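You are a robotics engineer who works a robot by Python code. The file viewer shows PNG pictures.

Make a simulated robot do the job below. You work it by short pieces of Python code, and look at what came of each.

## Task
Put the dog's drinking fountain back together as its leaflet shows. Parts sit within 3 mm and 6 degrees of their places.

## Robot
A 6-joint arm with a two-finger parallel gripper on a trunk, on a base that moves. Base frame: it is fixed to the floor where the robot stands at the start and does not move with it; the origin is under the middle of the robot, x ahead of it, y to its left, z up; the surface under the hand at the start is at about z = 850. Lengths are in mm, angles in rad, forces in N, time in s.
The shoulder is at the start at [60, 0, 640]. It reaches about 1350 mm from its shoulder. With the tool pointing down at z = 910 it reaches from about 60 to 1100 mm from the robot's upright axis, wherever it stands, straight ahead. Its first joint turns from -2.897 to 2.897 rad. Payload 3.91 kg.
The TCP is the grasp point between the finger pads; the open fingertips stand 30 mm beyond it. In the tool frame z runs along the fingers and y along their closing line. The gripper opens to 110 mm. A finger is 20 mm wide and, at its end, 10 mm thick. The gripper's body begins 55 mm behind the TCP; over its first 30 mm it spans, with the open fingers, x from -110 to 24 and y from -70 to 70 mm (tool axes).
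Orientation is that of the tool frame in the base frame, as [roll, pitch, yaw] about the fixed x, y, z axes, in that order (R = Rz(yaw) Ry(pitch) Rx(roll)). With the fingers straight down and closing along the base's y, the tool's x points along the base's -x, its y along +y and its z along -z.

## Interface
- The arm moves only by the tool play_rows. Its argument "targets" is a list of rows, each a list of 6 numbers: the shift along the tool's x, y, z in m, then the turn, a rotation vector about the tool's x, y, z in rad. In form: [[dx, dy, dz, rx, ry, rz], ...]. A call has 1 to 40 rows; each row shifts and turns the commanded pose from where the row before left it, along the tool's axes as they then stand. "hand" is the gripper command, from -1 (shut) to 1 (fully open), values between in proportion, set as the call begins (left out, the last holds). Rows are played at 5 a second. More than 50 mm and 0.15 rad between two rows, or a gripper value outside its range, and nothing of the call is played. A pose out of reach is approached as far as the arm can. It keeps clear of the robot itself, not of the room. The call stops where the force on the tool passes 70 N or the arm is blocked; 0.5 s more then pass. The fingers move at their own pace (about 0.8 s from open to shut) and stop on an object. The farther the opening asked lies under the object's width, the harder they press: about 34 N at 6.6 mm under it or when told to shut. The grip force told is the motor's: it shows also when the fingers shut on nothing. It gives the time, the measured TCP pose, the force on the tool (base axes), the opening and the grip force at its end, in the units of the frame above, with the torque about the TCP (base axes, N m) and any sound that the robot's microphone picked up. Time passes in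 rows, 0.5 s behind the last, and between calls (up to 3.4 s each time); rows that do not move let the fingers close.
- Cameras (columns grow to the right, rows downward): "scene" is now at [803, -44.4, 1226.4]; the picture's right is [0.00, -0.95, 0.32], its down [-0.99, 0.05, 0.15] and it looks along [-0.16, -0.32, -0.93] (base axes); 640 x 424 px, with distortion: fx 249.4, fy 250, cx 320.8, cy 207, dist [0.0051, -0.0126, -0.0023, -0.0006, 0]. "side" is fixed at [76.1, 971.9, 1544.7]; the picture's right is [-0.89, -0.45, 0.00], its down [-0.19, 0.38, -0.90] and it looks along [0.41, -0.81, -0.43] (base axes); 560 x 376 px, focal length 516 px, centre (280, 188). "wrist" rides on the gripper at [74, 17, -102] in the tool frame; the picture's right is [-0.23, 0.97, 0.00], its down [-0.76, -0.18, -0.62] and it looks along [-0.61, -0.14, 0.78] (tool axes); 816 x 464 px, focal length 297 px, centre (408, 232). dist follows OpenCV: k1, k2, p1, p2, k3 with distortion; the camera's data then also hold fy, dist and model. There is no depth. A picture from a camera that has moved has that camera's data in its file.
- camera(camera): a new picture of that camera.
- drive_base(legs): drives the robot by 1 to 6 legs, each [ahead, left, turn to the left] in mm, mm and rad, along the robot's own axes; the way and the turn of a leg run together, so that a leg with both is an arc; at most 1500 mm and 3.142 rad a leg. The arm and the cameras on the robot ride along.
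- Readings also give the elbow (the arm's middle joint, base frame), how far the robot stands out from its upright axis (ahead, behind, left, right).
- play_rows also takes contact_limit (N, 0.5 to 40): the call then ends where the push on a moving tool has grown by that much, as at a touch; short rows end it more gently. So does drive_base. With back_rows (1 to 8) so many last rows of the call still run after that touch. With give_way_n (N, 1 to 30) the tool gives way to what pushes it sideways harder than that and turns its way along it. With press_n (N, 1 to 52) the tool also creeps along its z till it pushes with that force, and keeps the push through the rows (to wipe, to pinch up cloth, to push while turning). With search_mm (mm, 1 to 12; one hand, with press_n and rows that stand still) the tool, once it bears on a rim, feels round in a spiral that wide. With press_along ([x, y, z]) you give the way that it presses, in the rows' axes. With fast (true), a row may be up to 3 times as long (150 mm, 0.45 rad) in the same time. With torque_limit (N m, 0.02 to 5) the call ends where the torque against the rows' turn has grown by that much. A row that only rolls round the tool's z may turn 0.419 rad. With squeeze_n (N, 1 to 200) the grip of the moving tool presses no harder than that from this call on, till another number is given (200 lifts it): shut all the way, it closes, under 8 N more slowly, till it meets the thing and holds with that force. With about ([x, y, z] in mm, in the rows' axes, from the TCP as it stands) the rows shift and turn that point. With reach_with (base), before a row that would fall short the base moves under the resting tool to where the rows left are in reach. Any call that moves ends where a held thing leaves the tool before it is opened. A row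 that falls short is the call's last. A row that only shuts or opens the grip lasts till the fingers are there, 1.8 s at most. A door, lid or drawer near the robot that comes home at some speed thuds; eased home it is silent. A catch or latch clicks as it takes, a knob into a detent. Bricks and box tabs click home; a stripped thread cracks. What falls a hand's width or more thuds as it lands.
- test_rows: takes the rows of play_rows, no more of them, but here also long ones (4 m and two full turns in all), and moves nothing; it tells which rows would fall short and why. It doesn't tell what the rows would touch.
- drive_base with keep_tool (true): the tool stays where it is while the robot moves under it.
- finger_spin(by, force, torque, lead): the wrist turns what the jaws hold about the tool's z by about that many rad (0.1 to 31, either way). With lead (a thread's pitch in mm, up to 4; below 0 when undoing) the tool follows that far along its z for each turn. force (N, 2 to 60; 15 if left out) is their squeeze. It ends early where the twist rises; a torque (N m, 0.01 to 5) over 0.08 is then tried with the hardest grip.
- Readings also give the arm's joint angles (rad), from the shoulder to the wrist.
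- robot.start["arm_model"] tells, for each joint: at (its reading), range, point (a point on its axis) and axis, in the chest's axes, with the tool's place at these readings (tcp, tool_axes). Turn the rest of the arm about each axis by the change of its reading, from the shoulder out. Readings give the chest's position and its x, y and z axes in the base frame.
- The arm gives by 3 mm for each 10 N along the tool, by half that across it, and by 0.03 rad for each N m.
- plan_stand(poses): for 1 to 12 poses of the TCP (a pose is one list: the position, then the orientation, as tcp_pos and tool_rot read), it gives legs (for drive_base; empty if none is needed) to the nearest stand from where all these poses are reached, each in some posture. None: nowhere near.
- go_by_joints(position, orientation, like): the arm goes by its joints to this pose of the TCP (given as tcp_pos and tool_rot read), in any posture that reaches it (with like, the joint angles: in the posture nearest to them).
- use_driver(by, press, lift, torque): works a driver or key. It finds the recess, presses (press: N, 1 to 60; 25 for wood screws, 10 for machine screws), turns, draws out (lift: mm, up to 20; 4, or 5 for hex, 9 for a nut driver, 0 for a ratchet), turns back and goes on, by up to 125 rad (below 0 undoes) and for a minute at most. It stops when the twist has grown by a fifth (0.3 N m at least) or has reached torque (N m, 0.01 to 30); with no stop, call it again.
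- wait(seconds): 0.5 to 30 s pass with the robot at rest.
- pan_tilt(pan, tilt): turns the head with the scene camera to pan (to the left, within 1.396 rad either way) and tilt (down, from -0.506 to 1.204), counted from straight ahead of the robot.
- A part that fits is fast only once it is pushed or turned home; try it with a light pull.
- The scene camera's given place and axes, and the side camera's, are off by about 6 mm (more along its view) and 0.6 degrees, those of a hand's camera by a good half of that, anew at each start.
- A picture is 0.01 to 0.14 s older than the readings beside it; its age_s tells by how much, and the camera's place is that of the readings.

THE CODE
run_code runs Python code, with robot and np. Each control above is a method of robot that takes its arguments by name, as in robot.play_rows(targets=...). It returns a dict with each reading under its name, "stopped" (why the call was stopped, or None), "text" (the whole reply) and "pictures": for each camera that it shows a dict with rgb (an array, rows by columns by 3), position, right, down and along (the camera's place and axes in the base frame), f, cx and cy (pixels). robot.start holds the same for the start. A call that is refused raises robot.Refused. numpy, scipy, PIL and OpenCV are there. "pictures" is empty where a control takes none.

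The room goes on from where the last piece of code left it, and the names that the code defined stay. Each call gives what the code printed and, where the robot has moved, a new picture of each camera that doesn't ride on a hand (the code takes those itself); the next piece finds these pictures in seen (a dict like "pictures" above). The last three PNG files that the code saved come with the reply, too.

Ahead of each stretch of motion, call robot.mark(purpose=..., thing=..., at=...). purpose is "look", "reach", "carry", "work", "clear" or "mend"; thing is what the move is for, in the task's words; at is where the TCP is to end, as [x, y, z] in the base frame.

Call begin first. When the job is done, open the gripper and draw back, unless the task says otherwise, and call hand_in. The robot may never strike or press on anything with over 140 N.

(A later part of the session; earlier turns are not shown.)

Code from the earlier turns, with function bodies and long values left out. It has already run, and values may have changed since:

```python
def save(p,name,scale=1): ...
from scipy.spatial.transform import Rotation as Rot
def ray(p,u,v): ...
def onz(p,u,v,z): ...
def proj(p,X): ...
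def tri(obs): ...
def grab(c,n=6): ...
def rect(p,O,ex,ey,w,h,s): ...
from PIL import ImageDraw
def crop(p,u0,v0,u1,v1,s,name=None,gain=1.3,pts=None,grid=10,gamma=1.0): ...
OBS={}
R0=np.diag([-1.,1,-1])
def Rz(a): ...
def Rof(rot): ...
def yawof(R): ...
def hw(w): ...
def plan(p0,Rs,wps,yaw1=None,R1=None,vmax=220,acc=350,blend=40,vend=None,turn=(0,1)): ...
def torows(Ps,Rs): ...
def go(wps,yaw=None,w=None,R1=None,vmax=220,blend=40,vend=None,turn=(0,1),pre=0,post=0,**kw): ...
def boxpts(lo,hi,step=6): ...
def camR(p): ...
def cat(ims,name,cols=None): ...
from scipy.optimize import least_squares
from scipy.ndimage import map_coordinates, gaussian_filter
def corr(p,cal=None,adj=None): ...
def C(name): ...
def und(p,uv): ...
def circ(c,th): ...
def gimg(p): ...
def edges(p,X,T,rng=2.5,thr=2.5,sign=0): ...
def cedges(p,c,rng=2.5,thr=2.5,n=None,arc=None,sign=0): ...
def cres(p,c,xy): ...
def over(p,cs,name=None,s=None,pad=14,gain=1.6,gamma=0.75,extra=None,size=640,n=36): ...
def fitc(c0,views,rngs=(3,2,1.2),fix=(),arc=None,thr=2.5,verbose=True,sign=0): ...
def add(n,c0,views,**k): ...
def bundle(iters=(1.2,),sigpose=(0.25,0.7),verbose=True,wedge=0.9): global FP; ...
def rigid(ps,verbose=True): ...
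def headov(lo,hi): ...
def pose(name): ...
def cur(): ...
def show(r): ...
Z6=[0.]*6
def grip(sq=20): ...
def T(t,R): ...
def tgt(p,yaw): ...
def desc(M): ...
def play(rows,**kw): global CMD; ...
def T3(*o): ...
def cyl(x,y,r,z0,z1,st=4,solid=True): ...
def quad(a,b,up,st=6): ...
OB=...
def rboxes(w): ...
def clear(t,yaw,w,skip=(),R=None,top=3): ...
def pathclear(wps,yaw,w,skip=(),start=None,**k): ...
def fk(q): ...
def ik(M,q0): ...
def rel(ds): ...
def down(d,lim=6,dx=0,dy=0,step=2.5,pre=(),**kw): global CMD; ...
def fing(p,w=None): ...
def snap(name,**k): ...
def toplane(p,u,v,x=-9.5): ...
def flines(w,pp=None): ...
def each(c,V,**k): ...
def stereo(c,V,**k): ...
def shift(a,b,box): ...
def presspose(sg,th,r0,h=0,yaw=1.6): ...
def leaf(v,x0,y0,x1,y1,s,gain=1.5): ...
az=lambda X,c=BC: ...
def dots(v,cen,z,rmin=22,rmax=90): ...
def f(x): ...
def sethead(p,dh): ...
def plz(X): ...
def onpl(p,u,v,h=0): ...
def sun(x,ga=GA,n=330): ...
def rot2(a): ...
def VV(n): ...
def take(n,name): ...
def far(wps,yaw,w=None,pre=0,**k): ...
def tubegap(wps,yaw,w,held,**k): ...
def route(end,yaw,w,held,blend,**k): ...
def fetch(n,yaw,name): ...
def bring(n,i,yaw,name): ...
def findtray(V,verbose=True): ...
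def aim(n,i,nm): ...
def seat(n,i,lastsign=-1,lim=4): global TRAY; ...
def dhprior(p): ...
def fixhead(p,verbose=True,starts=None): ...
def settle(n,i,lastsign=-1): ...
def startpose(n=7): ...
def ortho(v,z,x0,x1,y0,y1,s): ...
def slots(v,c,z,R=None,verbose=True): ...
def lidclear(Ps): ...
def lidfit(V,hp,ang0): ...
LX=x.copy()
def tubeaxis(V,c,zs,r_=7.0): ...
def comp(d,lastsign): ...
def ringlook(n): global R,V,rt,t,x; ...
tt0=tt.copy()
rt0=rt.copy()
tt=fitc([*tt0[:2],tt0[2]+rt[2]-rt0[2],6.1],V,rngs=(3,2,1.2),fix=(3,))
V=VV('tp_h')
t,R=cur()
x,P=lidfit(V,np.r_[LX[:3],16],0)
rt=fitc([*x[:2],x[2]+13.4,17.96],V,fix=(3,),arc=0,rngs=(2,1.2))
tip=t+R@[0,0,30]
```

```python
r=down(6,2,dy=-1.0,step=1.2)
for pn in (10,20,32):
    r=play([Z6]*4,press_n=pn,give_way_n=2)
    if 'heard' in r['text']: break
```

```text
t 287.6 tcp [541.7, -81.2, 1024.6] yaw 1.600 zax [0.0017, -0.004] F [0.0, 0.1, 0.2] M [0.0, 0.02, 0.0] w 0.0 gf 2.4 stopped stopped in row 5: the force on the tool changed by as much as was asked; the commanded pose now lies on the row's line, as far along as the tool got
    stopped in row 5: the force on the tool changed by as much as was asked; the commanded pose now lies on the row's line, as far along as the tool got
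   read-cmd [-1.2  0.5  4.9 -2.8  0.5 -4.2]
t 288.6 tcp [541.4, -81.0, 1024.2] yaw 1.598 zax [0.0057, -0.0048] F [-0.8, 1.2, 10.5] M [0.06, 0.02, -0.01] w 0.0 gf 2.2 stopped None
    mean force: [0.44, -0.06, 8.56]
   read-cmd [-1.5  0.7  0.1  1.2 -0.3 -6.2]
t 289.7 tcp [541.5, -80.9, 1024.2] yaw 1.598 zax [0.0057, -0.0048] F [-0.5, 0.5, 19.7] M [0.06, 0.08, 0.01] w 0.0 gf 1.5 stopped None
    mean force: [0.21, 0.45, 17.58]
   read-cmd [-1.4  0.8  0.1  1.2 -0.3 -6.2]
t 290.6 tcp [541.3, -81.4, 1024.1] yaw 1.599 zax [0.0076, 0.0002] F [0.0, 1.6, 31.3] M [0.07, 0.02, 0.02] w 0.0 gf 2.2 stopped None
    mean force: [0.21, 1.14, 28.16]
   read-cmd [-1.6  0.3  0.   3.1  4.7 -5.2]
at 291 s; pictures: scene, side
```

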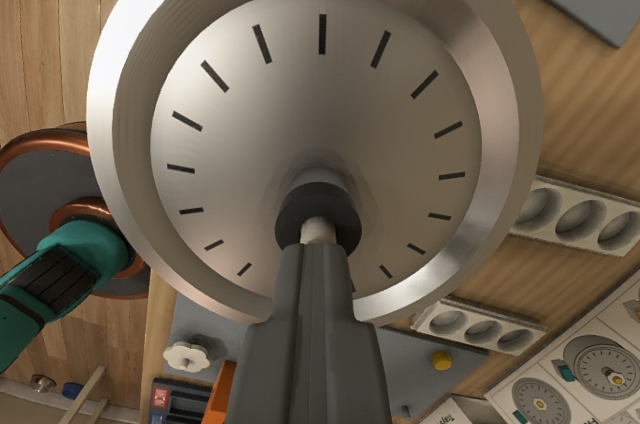

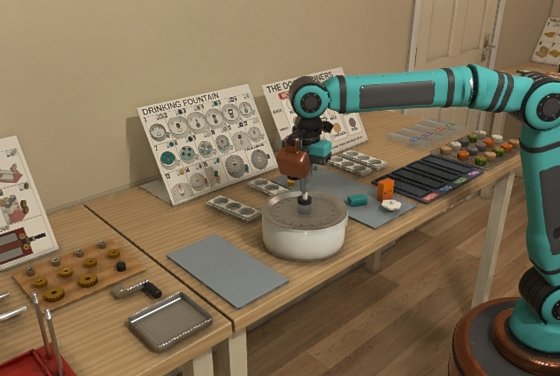

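```python
r=play([Z6]*6,press_n=48,give_way_n=3)
print(robot.start['text'][:3000] if 'text' in robot.start else robot.start.keys())
```

```text
t 292.0 tcp [540.3, -81.5, 1024.7] yaw 1.599 zax [0.0106, 0.0013] F [0.2, 0.4, 46.9] M [0.04, 0.02, 0.01] w 0.0 gf 2.4 stopped None
    mean force: [-0.37, 0.86, 44.65]
   read-cmd [-2.6  0.2  0.6  6.1  5.8 -5.2]
time: 0.0
tcp_pos: [709.5, -12.2, 1191.0]
tool_rot: [-3.14, -0.002, 3.14]
ft_force: [0.0, -0.6, 0.6]
moment: [0.0, -0.03, 0.01]
gripper_width: 110.0
gripper_force: 0.0
joint angles: [0.019, 0.133, 0.0, 1.196, -0.003, 1.812, -0.021]
elbow: [183.4, -4.8, 1222.8]
robot x, y, heading: [-1.4, 3.7, -0.0]
stands out: [830.0, 305.0, 305.0, 305.0]
chest position: [61.6, -0.2, 640.3]
chest axes: [[1.0, 0.0, -0.0036], [0.0, 1.0, 0.0001], [0.0036, -0.0001, 1.0]]
head pan, tilt: [-0.325, 0.162]
at 292 s; pictures: scene, side
```

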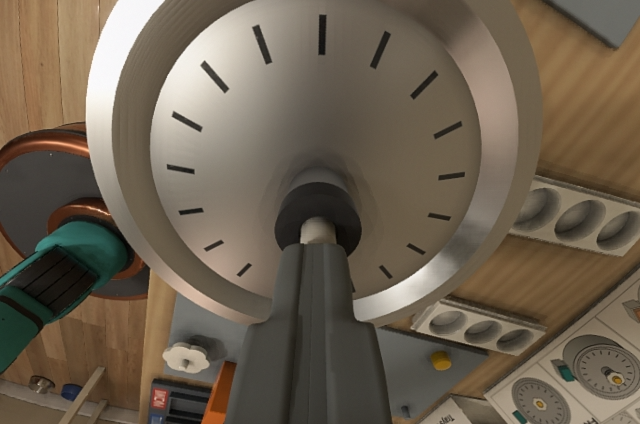

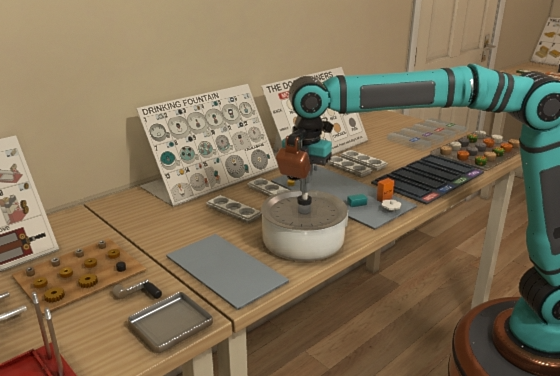

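```python
robot.mark(purpose='mend',thing='ring',at=[542.3,-81.3,993])
r=play(rel([[0,0,6],[0,0,7],[0,0,4]]))
r=play([Z6],hand=hw(46))
t,R=cur()
r=go([[542.4,-81.3,993.5]],yaw=1.6,vmax=70,vend=(20,6))
def ringlook2(n):
    global V,t,R,rt,x
    o=snap(n);V=VV(n);t,R=cur();x,P=lidfit(V,np.r_[LX[:3],16],0)
    rt=fitc([*x[:2],x[2]+13.3,17.96],V,fix=(3,),arc=0,rngs=(3,2,1.2));print('ring in tool',R.T@(rt[:3]-t),'ring-lid',rt[:3]-x[:3],'tcp',t)
    cat([over(C(v),[rt],size=700,pad=50) for v in V],'a.png')
ringlook2('rw0')
```

```text
t 293.0 tcp [541.3, -80.4, 1024.4] yaw 1.598 zax [0.0037, -0.0049] F [0.5, -0.8, 11.0] M [0.03, 0.03, 0.0] w 0.0 gf 2.0 stopped None
   read-cmd [ -1.7   1.2 -16.7  -0.8  -0.4  -6.2]
t 294.2 tcp [541.4, -80.3, 1024.9] yaw 1.599 zax [0.0018, -0.007] F [-0.9, -0.1, -0.2] M [0.01, -0.02, -0.01] w 46.2 gf 0.1 stopped None
    mean force: [0.29, -0.29, 0.22]
   read-cmd [ -1.6   1.3 -16.2  -2.7  -2.5  -5.2]
t 295.5 tcp [542.4, -81.8, 989.0] yaw 1.600 zax [-0.0016, 0.001] F [-0.4, -0.4, -0.5] M [0.03, 0.0, -0.03] w 46.2 gf 0.1 stopped None
   read-cmd [ -1.7   0.8 -20.7  -4.3  -1.4  -5.6]
   rows 5 miss [ 0.  -0.5 -4.5]
   pose spread [[-0.1, -0.9, -0.3], [0.3, -0.5, 0.1], [-0.2, 1.4, 0.2]]
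lid [542.96 -81.33 961.7 ] tilt deg [-0.15 -0.95] n 385 med 0.45938046092313894
[544.65 -81.61 975.06  17.96] [(52, 0.28), (65, 0.34)]
ring in tool [ 0.7  -2.14 14.2 ] ring-lid [ 1.69 -0.28 13.36] tcp [542.51 -80.94 989.26]
at 295 s; pictures: scene, side, a.png
```

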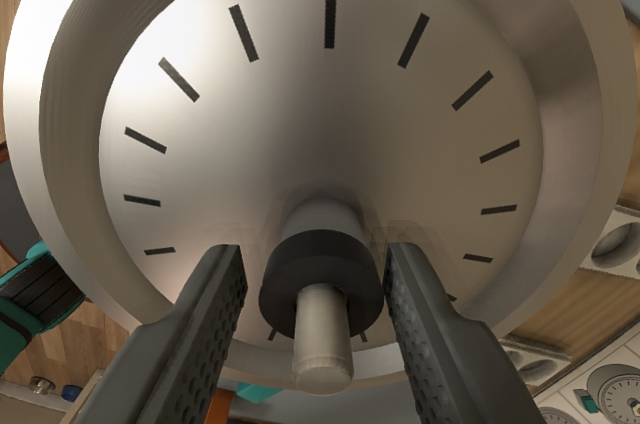

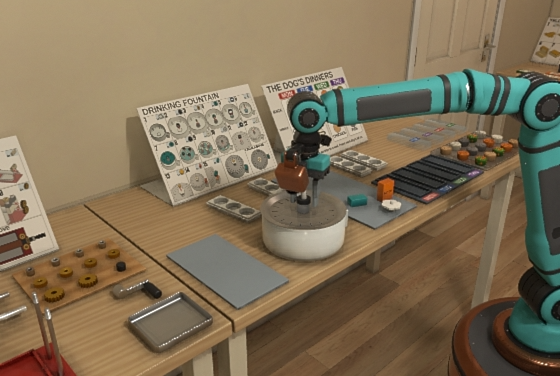

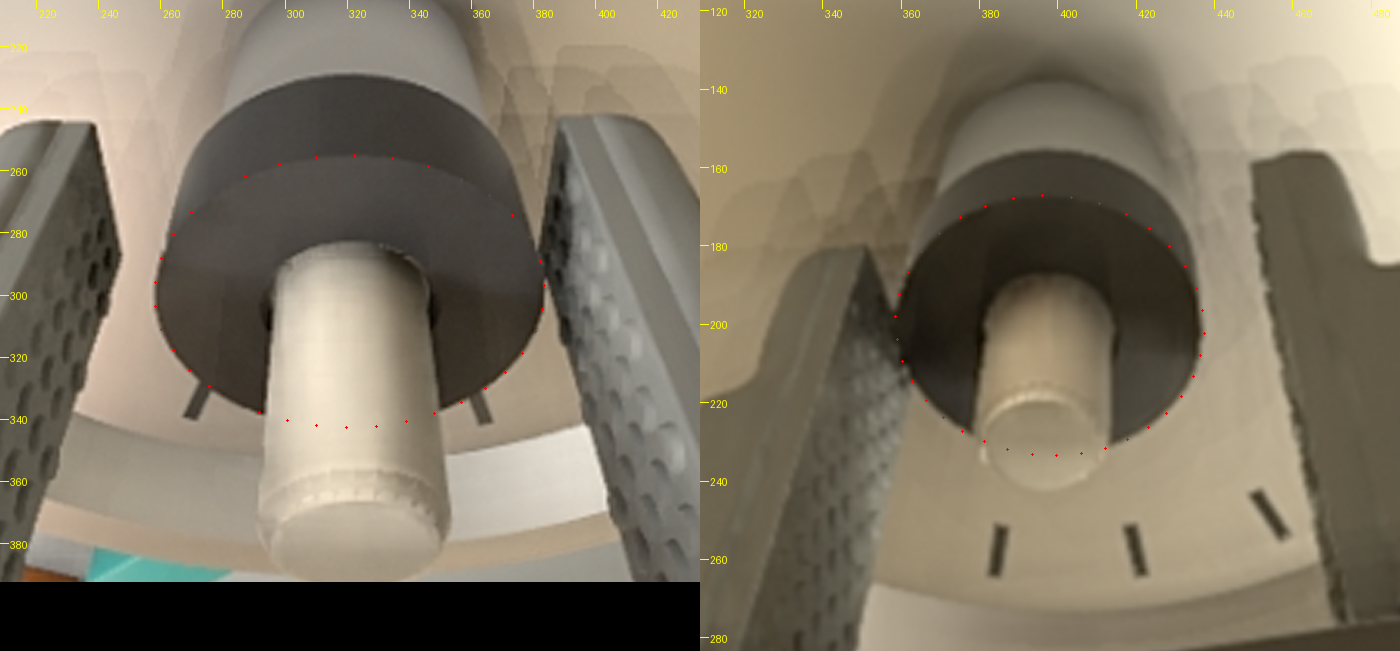

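```python
for c0 in ([544.6,-81.6,961.7,16],[545.5,-81.6,961.7,16]):
    x,P=lidfit(V,np.array(c0),0)
for v in V: slots(v,x[:2],x[2]-23.85)
tt=fitc([*rt[:2],rt[2]+20.2,6.1],V,rngs=(3,2,1.2),fix=(3,))
cat([over(C(v),[rt],size=800,extra=P) for v in V],'a.png')
snap('rw0b',cams=('side',),head=False) if False else None
s=grab('side',8)
def shiftimg(A,B,box):
    u0,v0,u1,v1=box;A=gaussian_filter(A.mean(2),0.8);B=gaussian_filter(B.mean(2),0.8);vs,us=np.mgrid[v0:v1,u0:u1];Aa=A[v0:v1,u0:u1].ravel()
    f=lambda x:map_coordinates(B,[vs+x[1],us+x[0]],order=3).ravel()*x[2]+x[3]-Aa
    return least_squares(f,[0,0,1,0],x_scale=[1,1,.1,5]).x[:2]
for k in ('up1_si','lid_p3_si','ring_p_si'):
    print(k,[shiftimg(OBS[k]['f32'],s['f32'],b).round(2) for b in ((257,232,345,263),(257,225,270,245),(160,230,260,300))])
```

```text
lid [545.18 -80.76 961.66] tilt deg [-0.37 -0.05] n 498 med 0.30784463146916385
lid [545.21 -80.76 961.66] tilt deg [-0.36 -0.04] n 501 med 0.31130755170079427
rw0_sc [  8.5  28.6  48.8  69.1  89.4 109.6 129.7 149.8 169.9 189.8 249.4 289.1 348.5] mod20 9.36
rw0_wr [  8.7  69.1  89.3 109.5 149.7 169.9 189.7 209.7 229.6 249.5 269.3 289.1 308.9 328.7 348.7] mod20 9.32
[544.87 -81.42 995.35   6.1 ] [(54, 0.27), (37, 0.34)]
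up1_si [array([0.24, 0.14]), array([0.  , 0.06]), array([0., 0.])]
lid_p3_si [array([0.  , 0.03]), array([-0. ,  0.3]), array([0., 0.])]
ring_p_si [array([ 0.  , -0.08]), array([0.01, 0.22]), array([0.  , 0.01])]
at 295 s; pictures: a.png
```

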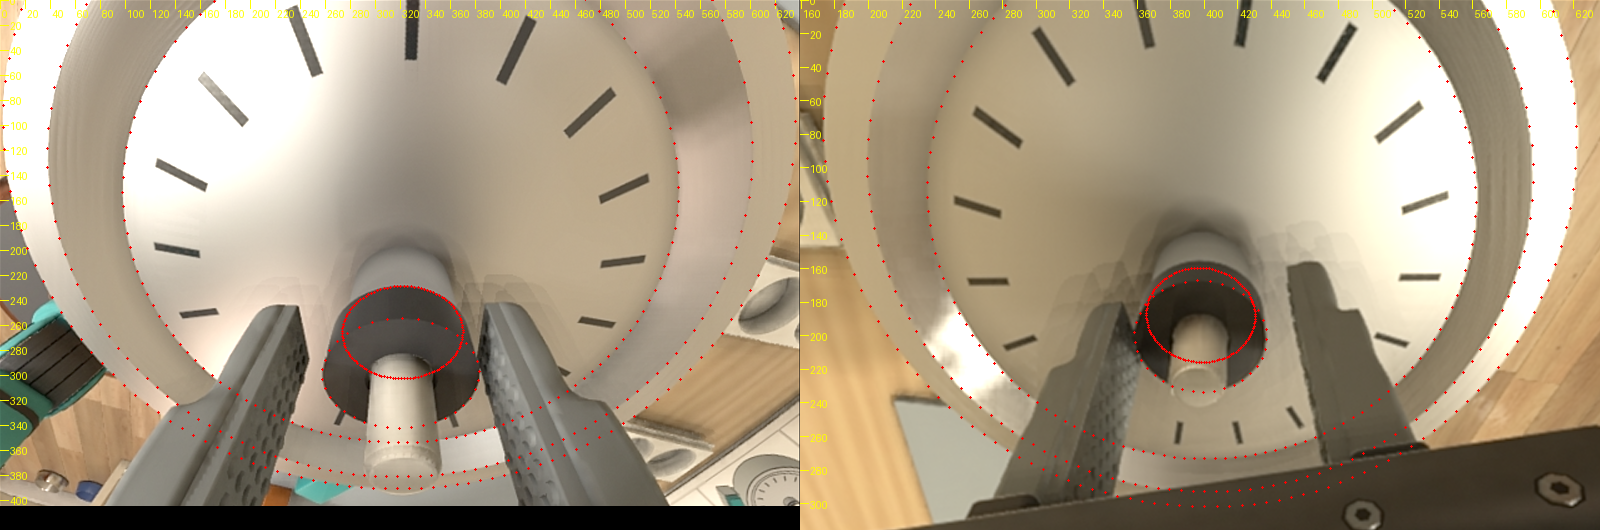

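```python
t,R=cur()
r=play(rel([[0,-0.4,3]])+[Z6],hand=-1,squeeze_n=25)
CMD=T(r['tcp_pos'],Rof(r['tool_rot']))
robot.mark(purpose='mend',thing='ring',at=[542.5,-81.3,993])
tilt=0
for i in range(5):
    r=play([[0,0,0,0.008,0,0]]*2+[Z6]*2,about=[0,0,23.5]);tilt+=0.016
    if 'heard' in r['text'] or np.linalg.norm(r['moment'])>0.55 or np.linalg.norm(r['mean force'][:2])>6: break
print('tilt',tilt)
```

```text
t 296.9 tcp [542.9, -82.3, 992.7] yaw 1.608 zax [0.0035, 0.0031] F [0.6, -0.1, -0.2] M [0.05, -0.01, 0.02] w 34.9 gf 20.1 stopped None
   read-cmd [ -1.2   0.7 -20.    0.8   0.7   2.4]
t 297.8 tcp [542.3, -82.0, 992.4] yaw 1.607 zax [0.0166, 0.0006] F [-1.9, -1.1, 1.4] M [-0.11, 0.16, -0.02] w 34.9 gf 19.9 stopped None
    mean force: [-1.11, -1.13, 0.21]
   read-cmd [-0.6  0.3 -0.3 -2.9 -3.1 -1. ]
t 298.7 tcp [542.7, -82.8, 990.7] yaw 1.606 zax [0.0235, 0.0038] F [-2.5, 0.7, 0.5] M [0.0, 0.34, -0.02] w 34.9 gf 20.8 stopped None
    mean force: [-2.73, -0.09, 1.2]
   read-cmd [ -0.2  -0.5  -2.  -12.   -0.5  -2. ]
t 299.6 tcp [541.8, -81.8, 991.9] yaw 1.605 zax [0.0385, 0.0033] F [-2.5, 0.5, 0.6] M [0.01, 0.39, 0.0] w 34.9 gf 19.9 stopped None
    mean force: [-2.67, -0.07, -0.07]
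   read-cmd [ -1.1   0.5  -0.8 -12.9  -1.6  -3. ]
t 300.5 tcp [541.5, -81.5, 992.0] yaw 1.607 zax [0.0524, 0.0049] F [-4.8, 0.2, 2.8] M [0.01, 0.45, 0.0] w 35.0 gf 20.8 stopped None
    mean force: [-3.36, 0.04, 1.39]
   read-cmd [ -1.4   0.8  -0.7 -15.   -0.6  -1. ]
t 301.4 tcp [540.2, -83.0, 992.6] yaw 1.604 zax [0.0615, 0.004] F [-3.3, 0.4, 0.3] M [0.01, 0.47, 0.01] w 35.0 gf 20.3 stopped None
    mean force: [-3.78, 0.05, 0.74]
   read-cmd [ -2.7  -0.7  -0.1 -21.8  -2.1  -4. ]
tilt 0.08
at 301 s; pictures: scene, side
```

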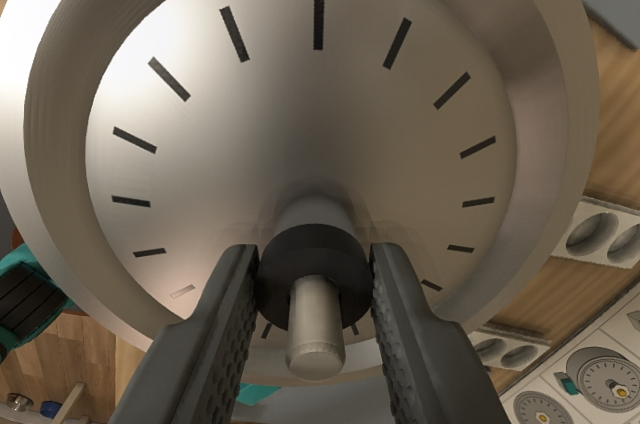

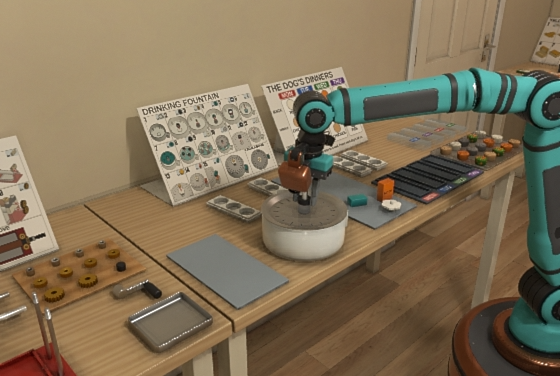

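```python
s1=grab('side',8)
print('tilted',[shiftimg(s['f32'],s1['f32'],b).round(2) for b in ((257,232,345,263),(257,225,270,245),(160,230,260,300))])
r=play([[0,0,0,-0.02,0,0]]*4+[Z6]*2,about=[0,0,23.5])
s2=grab('side',8)
print('back',[shiftimg(s['f32'],s2['f32'],b).round(2) for b in ((257,232,345,263),(257,225,270,245),(160,230,260,300))])
ringlook2('rw1');x,P=lidfit(V,np.r_[x[:3],16],0);print(rt-np.r_[x[:3],0])
tt=fitc([*rt[:2],rt[2]+20.2,6.1],V,rngs=(3,2,1.2),fix=(3,))
cat([crop(s['f32'] is not None and s,245,170,360,275,6),crop(s1,245,170,360,275,6),crop(s2,245,170,360,275,6)],'b.png')
```

```text
tilted [array([0.  , 0.08]), array([-0.02, -0.55]), array([ 0.  , -0.01])]
t 302.7 tcp [544.2, -83.6, 993.1] yaw 1.604 zax [0.0064, 0.0052] F [1.6, -0.1, -0.5] M [0.05, -0.2, 0.0] w 35.0 gf 20.3 stopped None
    mean force: [2.07, 1.04, -0.08]
   read-cmd [ 1.3 -1.3  0.4  2.9  2.1 -4. ]
back [array([-0.  ,  0.02]), array([ 0.  , -0.53]), array([-0., -0.])]
   pose spread [[1.1, -1.0, -0.0], [0.0, -0.0, 0.0], [-1.1, 1.1, -0.0]]
lid [542.46 -82.04 961.88] tilt deg [-0.01 -0.19] n 520 med 0.27125728156932966
[543.22 -82.99 975.95  17.96] [(47, 0.2), (55, 0.26)]
ring in tool [ 0.49  0.06 17.19] ring-lid [ 0.76 -0.95 14.07] tcp [543.14 -82.58 993.14]
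lid [542.45 -82.05 961.88] tilt deg [-0.01 -0.2 ] n 521 med 0.26911566210724813
[ 0.77 -0.95 14.07 17.96]
[543.57 -82.83 996.24   6.1 ] [(56, 0.4), (35, 0.29)]
at 303 s; pictures: scene, side, a.png
```

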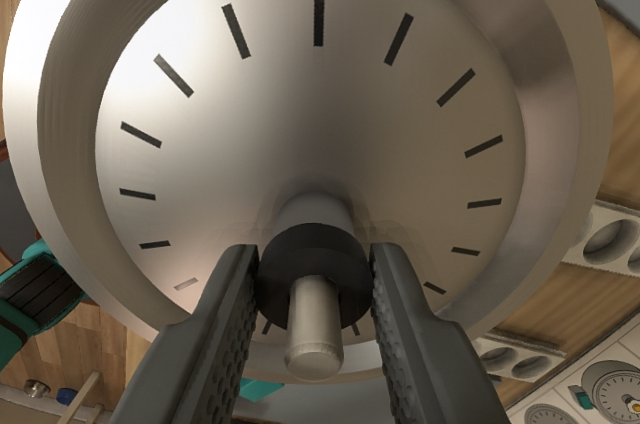

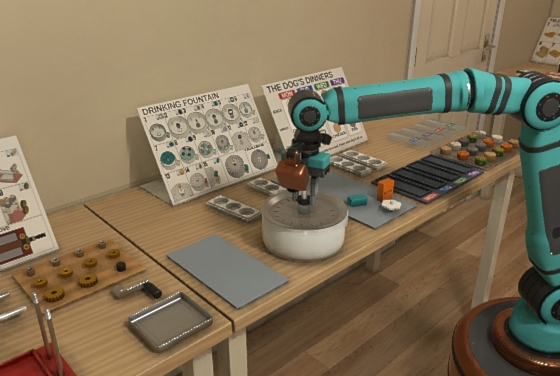

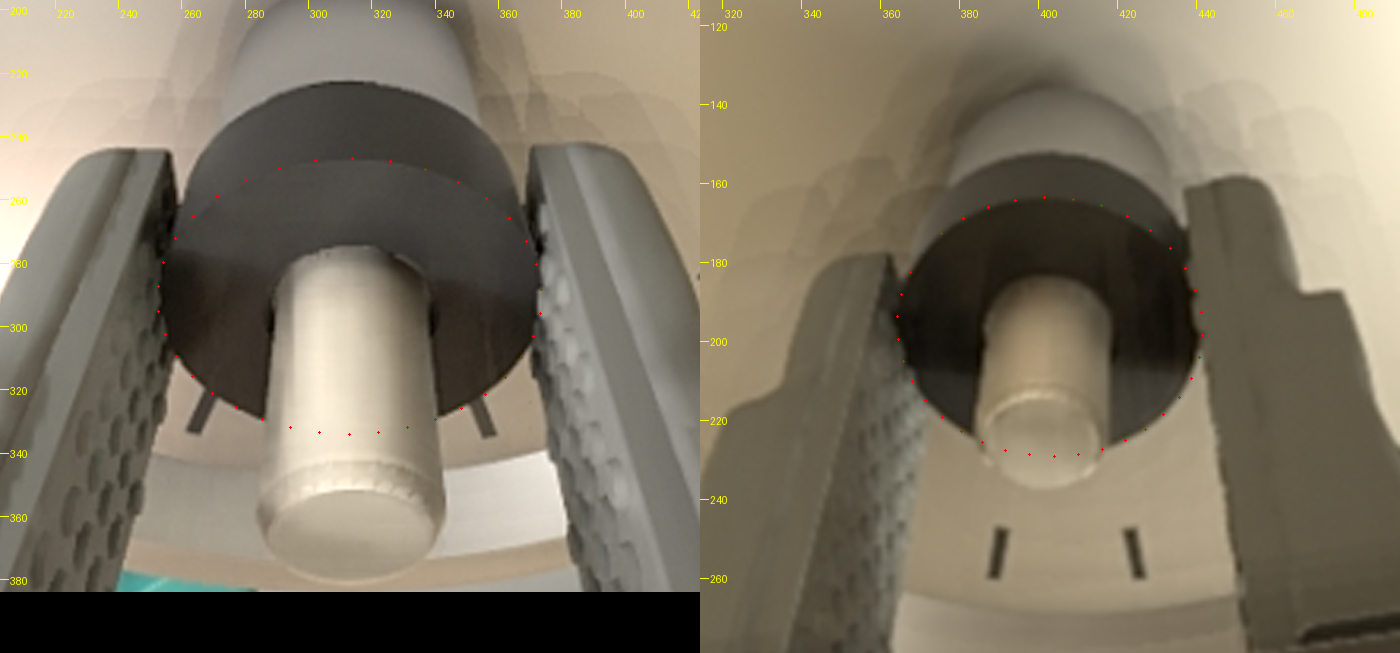

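```python
def pinchpose(c,zrb,ztop,phi=np.radians(38),e=3.0,yaw=1.6):
    Ry=Rz(yaw)@R0;u=Ry[:,1];z=np.array([0,0,1.])
    n=-u*np.cos(phi)+z*np.sin(phi);d=-u*np.sin(phi)-z*np.cos(phi)
    A=np.r_[c[:2],zrb]+18*u;B=np.r_[c[:2],ztop]-6.1*u;W=n@(B-A)
    R=np.stack([Ry[:,0],-n,d],1);return A+e*d+W/2*n-30*d,R,W
tp,Rp,W=pinchpose([542.8,-82.2],963.4,995.5);print(tp,W,np.linalg.det(Rp))
OB['tubeasm']=np.concatenate([cyl(542.8,-82.2,7,963,995.5,2),cyl(542.8,-82.2,18,963.4,975.3,2)])
pathclear([tp],None,58,R1=Rp,vmax=60)
print(clear(tp,0,58,R=Rp,top=6))
p0,Rs=cur();Ps,Rr=plan(p0,Rs,[tp],None,Rp,60);print(robot.test_rows(targets=torows(Ps,Rr))['text'])
```

```text
[523.45 -82.77 996.61] 38.75379251987562 0.9999999999999999
path clearance [((1.0, 'lid', 'f1'), 5), ((1.4, 'lid', 'f1'), 5), ((2.0, 'lid', 'f1'), 4)] rows 6
[(1.4, 'lid', 'f1'), (8.9, 'tubeasm', 'f2'), (9.6, 'tubeasm', 'f1'), (14.2, 'tubeasm', 'f2u'), (15.2, 'lid', 'f1u'), (20.6, 'tubeasm', 'f1u')]
every row is in reach
at 303 s; pictures: scene, side
```

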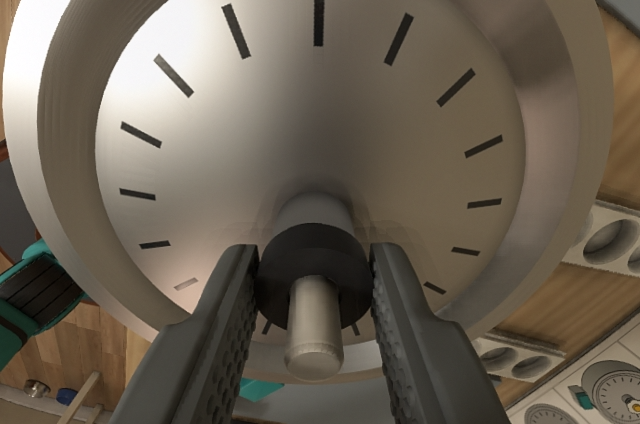

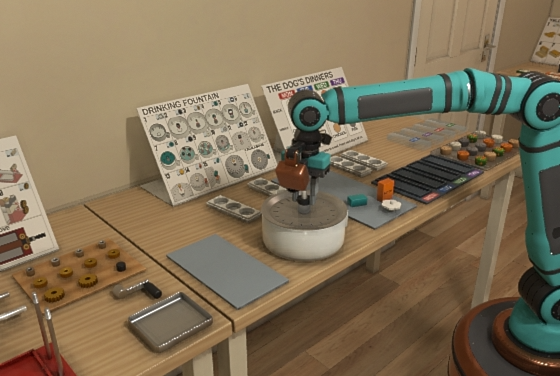

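```python
robot.mark(purpose='mend',thing='ring',at=list(map(float,tp)))
r=go([tp],R1=Rp,w=56,vmax=40,pre=2,post=1)
o=snap('pin0');V=VV('pin0');t,R=cur()
x,P=lidfit(V,np.array([542.5,-82,961.8,16]),0);x,P=lidfit(V,np.r_[x[:3],16],0)
rt=fitc([*x[:2],x[2]+13.4,17.96],V,fix=(3,),rngs=(3,2,1.2));tt=fitc([*rt[:2],rt[2]+20.2,6.1],V,rngs=(3,2,1.2),fix=(3,))
tp2,Rp2,W=pinchpose(rt,rt[2]-11.9,rt[2]+20.2);print('want-is (tool)',R.T@(tp2-t),'rot',Rot.from_matrix(Rp2@R.T).as_rotvec())
cat([over(C(v),[rt,tt,[*x[:3],16]],size=800,pad=60) for v in V],'a.png')
```

```text
t 305.0 tcp [523.0, -83.0, 997.2] yaw 1.597 zax [0.6103, 0.0118] F [0.2, -0.1, -0.9] M [0.0, 0.04, 0.02] w 56.2 gf 0.1 stopped None
   read-cmd [-0.2 -0.4  1.  -2.2 -7.4 -7.4]
   rows 9 miss [-0.45 -0.23  0.59]
   pose spread [[0.4, -0.1, -0.2], [0.3, -0.1, 0.1], [-0.7, 0.3, 0.1]]
lid [542.11 -81.26 961.53] tilt deg [-0.31 -0.51] n 450 med 0.4196303555594757
lid [542.08 -81.31 961.31] tilt deg [-0.28 -0.66] n 448 med 0.4322999513011686
[541.88 -82.15 975.04  17.96] [(48, 0.27), (47, 0.4)]
[542.02 -82.38 995.66   6.1 ] [(47, 0.2), (30, 0.6)]
want-is (tool) [-0.18  0.71  0.75] rot [ 0.01 -0.01  0.  ]
at 305 s; pictures: scene, side, a.png
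```

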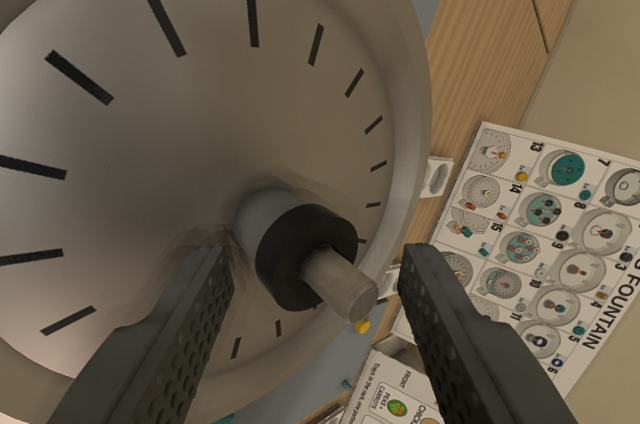

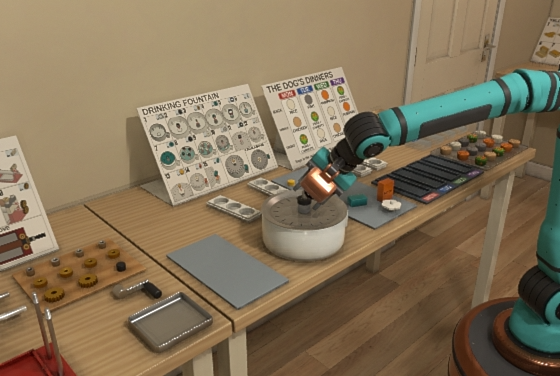

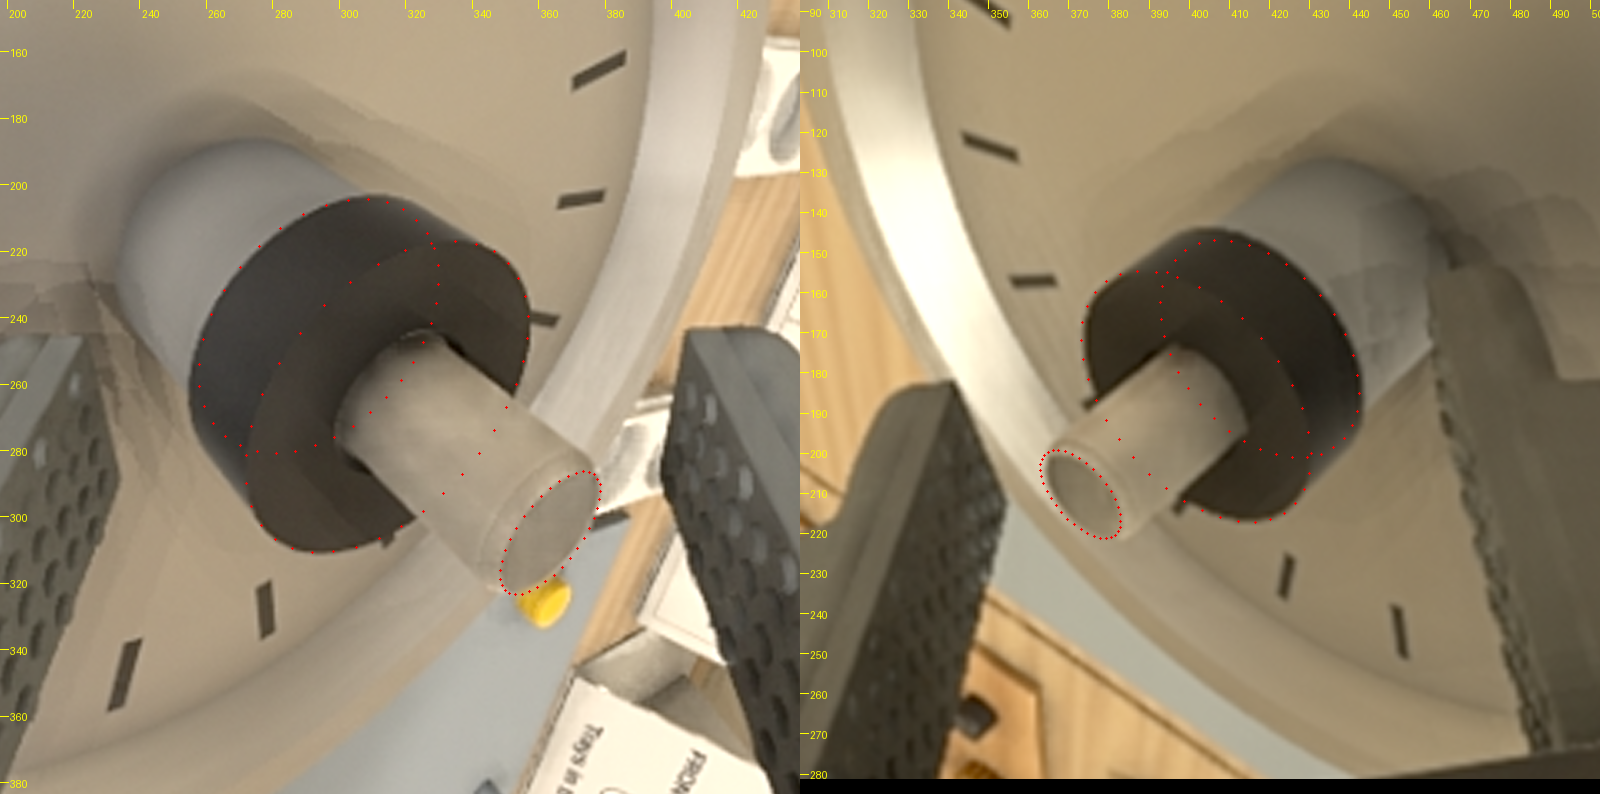

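```python
r=play([[0,0.0005,0.0009,0,0,0],Z6],hand=hw(43))
for sq in (8,13,18,24,31,45):
    r=play([Z6]*2,hand=-1,squeeze_n=sq)
    if 'heard' in r['text'] or r['gripper_width']<34: break
o=snap('pin1');V=VV('pin1')
cat([over(C(v),[rt,tt,[*x[:3],16]],size=800,pad=60) for v in V],'a.png')
```

```text
t 305.6 tcp [525.1, -83.0, 994.9] yaw 1.601 zax [0.6077, 0.0189] F [-0.5, -0.4, 0.6] M [0.0, 0.02, 0.05] w 42.7 gf 0.0 stopped None
   read-cmd [ 1.7 -0.4 -0.3 -4.8 -0.3 -3.4]
t 310.9 tcp [524.2, -84.0, 995.9] yaw 1.598 zax [0.6118, 0.0156] F [-0.7, -0.6, 3.3] M [0.02, 0.05, 0.0] w 37.1 gf 6.2 stopped None
    mean force: [-0.74, -0.26, 2.43]
    heard: pop
   read-cmd [ 0.8 -1.4  0.7 -0.7 -3.6 -6.4]
   pose spread [[0.8, -0.3, 0.0], [0.0, 0.3, -0.1], [-0.8, -0.0, 0.1]]
at 311 s; pictures: scene, side, a.png
```

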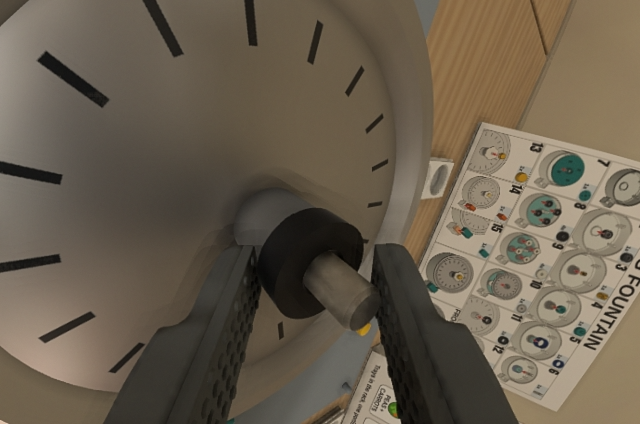

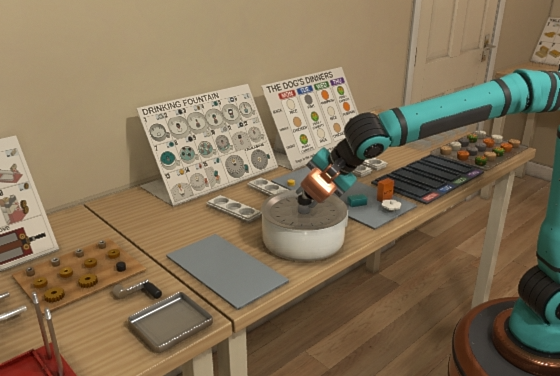

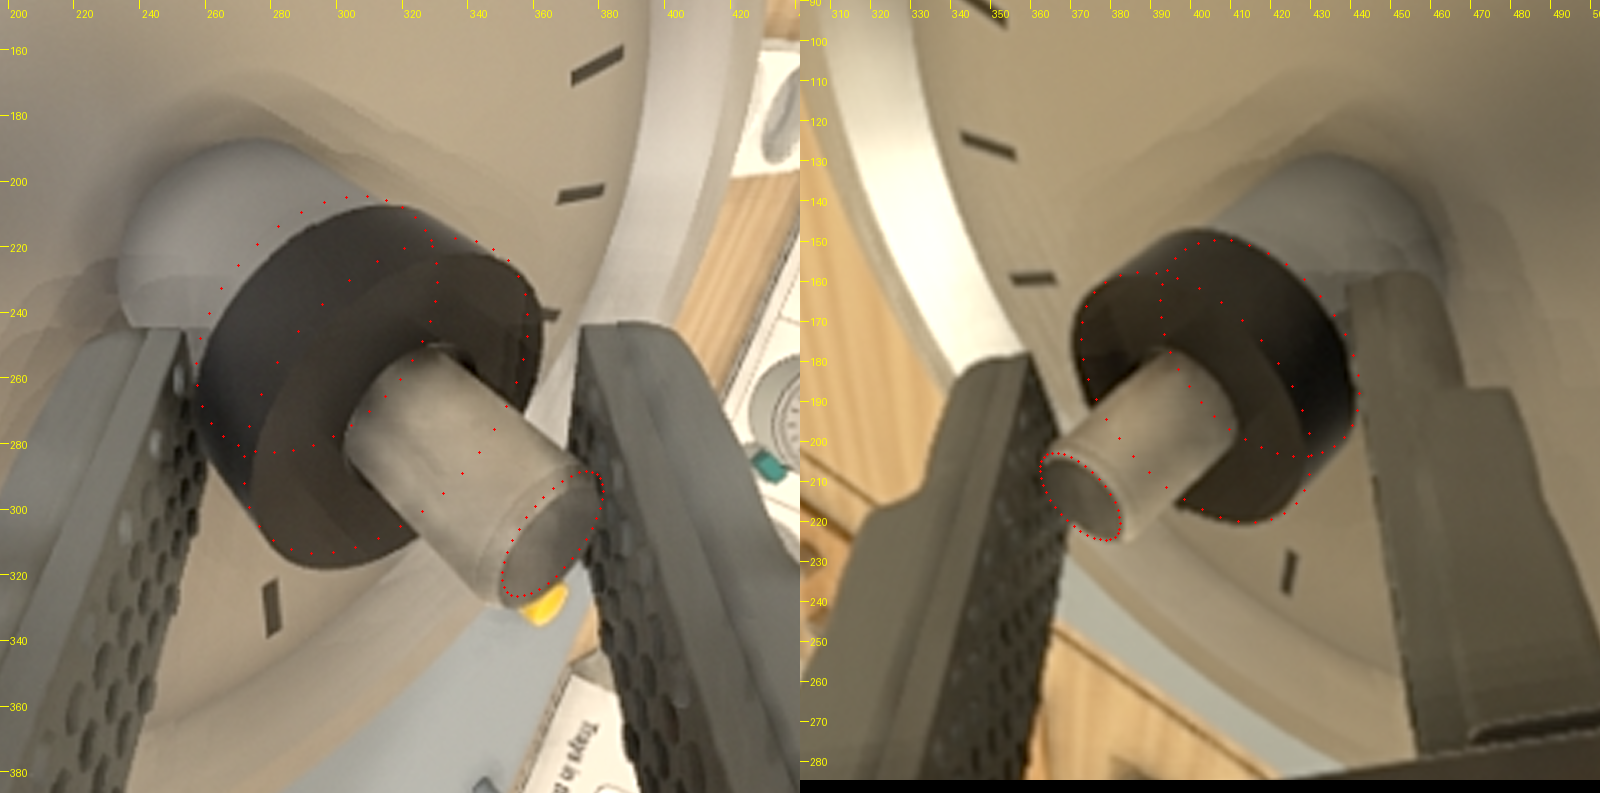

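```python
def omap(v,z=857,x0=320,x1=920,y0=-650,y1=300,s=1.0,circs=()):
    im=ortho(v,z,x0,x1,y0,y1,s);d=ImageDraw.Draw(im)
    for X in range(int(np.ceil(x0/100))*100,x1,100): d.line([(0,(x1-X)*s),(im.width,(x1-X)*s)],fill=(255,255,0));d.text((2,(x1-X)*s),str(X),fill=(255,255,0))
    for Y in range(int(np.ceil(y0/100))*100,y1,100): d.line([((y1-Y)*s,0),((y1-Y)*s,im.height)],fill=(255,255,0));d.text(((y1-Y)*s+2,2),str(Y),fill=(255,255,0))
    for X,Y,r_ in circs: d.ellipse([(y1-Y-r_)*s,(x1-X-r_)*s,(y1-Y+r_)*s,(x1-X+r_)*s],outline=(255,0,0))
    return im
cs=[(625,135,108),(590,-420,95)]
cat([omap(v,circs=cs) for v in ('dr_wr','dr_si','c_sc','ring_p_sc')],'a.png',2)
```

```text
at 311 s; pictures: a.png
```

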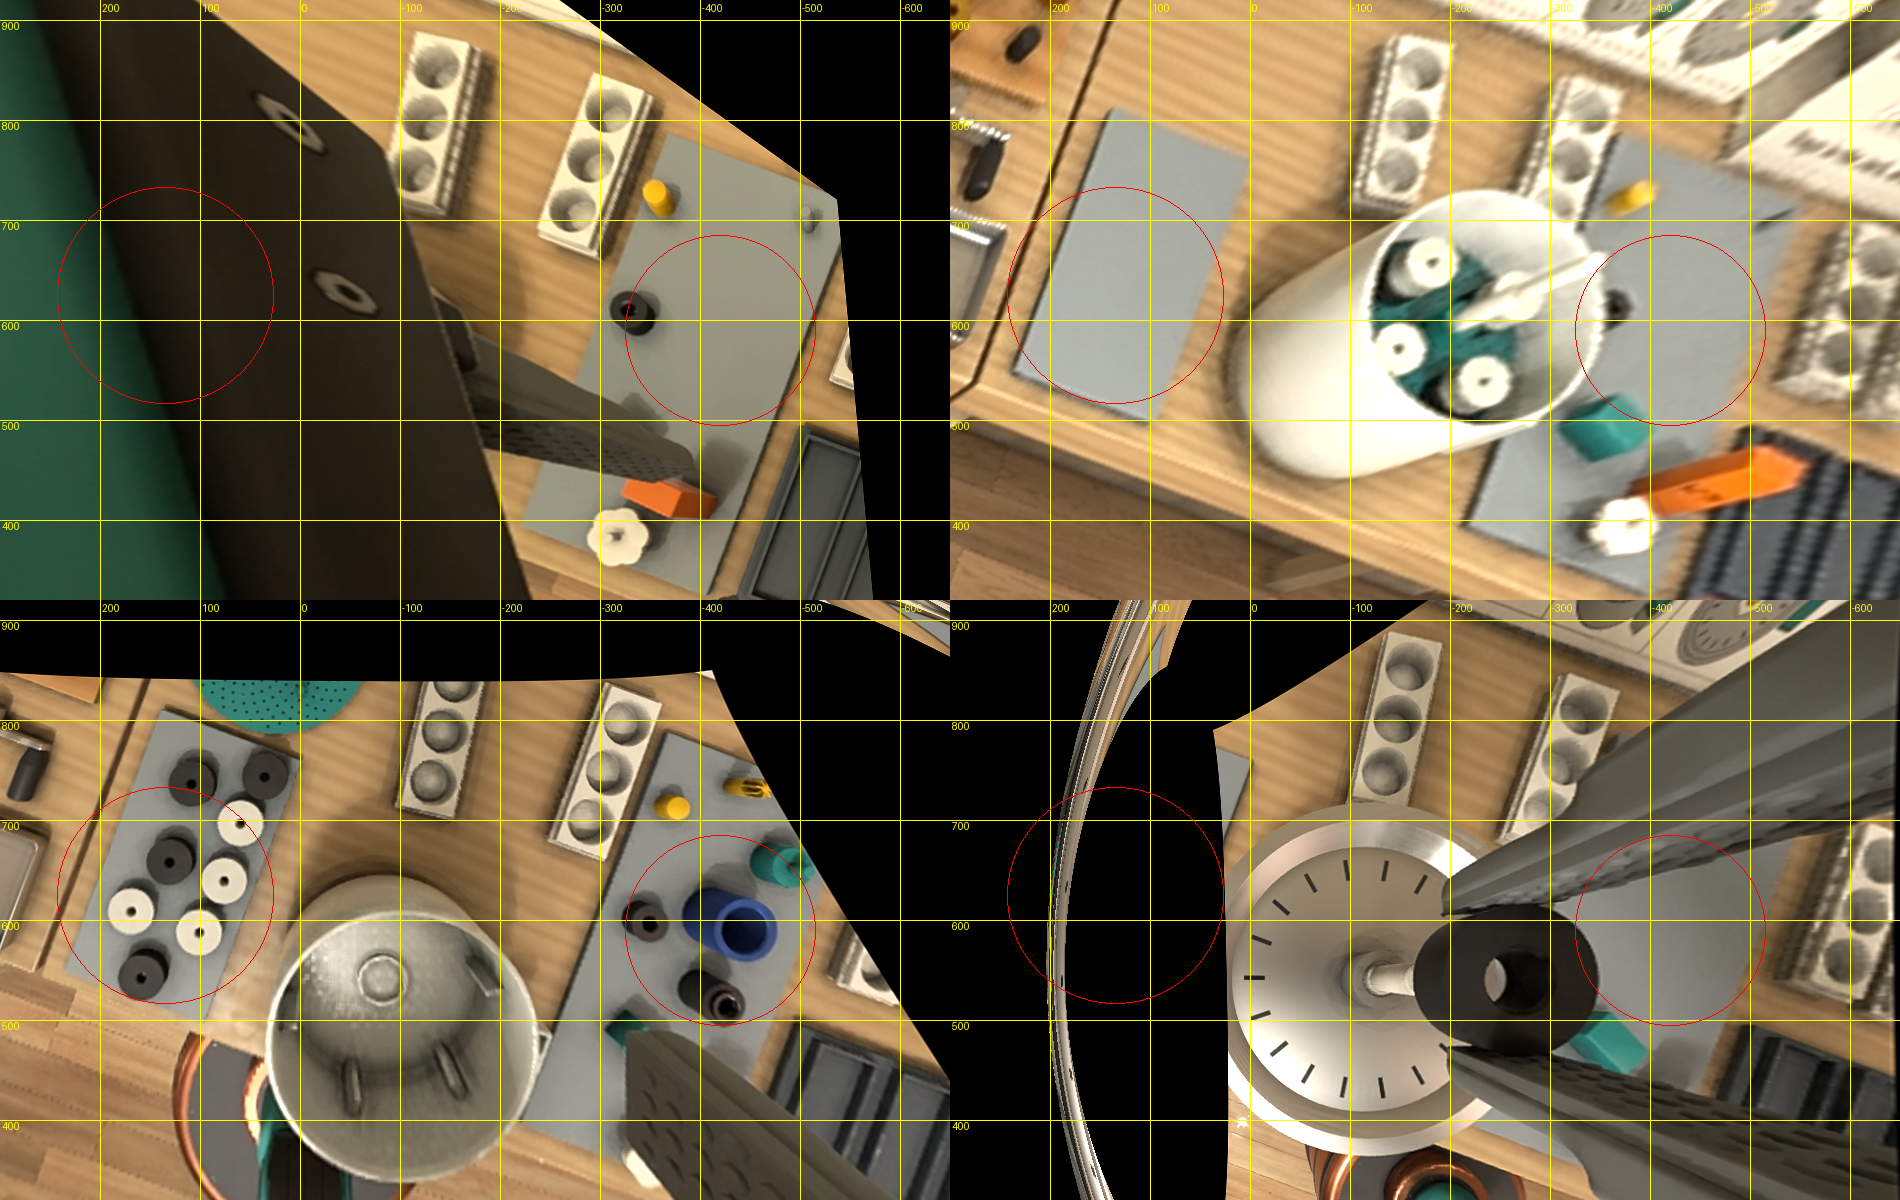

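```python
robot.mark(purpose='mend',thing='ring',at=[542.2,-82.2,993])
r=go([[542.2,-82.2,993.5]],yaw=1.6,w=52,vmax=40,pre=2)
ringlook2('rw2');x,P=lidfit(V,np.r_[x[:3],16],0)
tt=fitc([*rt[:2],995.5,6.1],V,rngs=(3,2,1.2),fix=(3,));print(tt[2]-rt[2])
```

```text
t 313.4 tcp [542.1, -81.9, 992.4] yaw 1.605 zax [0.0087, -0.0017] F [0.3, -0.6, -1.0] M [-0.01, 0.02, 0.0] w 52.3 gf 0.1 stopped None
   read-cmd [-0.1 -1.  -0.5  6.6 -0.9 -1.9]
   rows 8 miss [-0.1  0.3 -1.1]
   pose spread [[0.4, -1.1, -0.1], [0.6, -0.1, 0.0], [-1.0, 1.1, 0.1]]
lid [542.08 -81.87 961.52] tilt deg [-0.16  0.29] n 508 med 0.22897941214786027
[543.36 -82.02 974.27  17.96] [(52, 0.49), (61, 0.3)]
ring in tool [ 1.18 -1.48 18.27] ring-lid [ 1.29 -0.15 12.75] tcp [541.72 -80.83 992.53]
lid [542.06 -81.87 961.52] tilt deg [-0.16  0.28] n 509 med 0.23122331774614333
[543.2  -82.07 995.26   6.1 ] [(57, 0.24), (33, 0.78)]
20.993287206943933
at 313 s; pictures: scene, side, a.png
```

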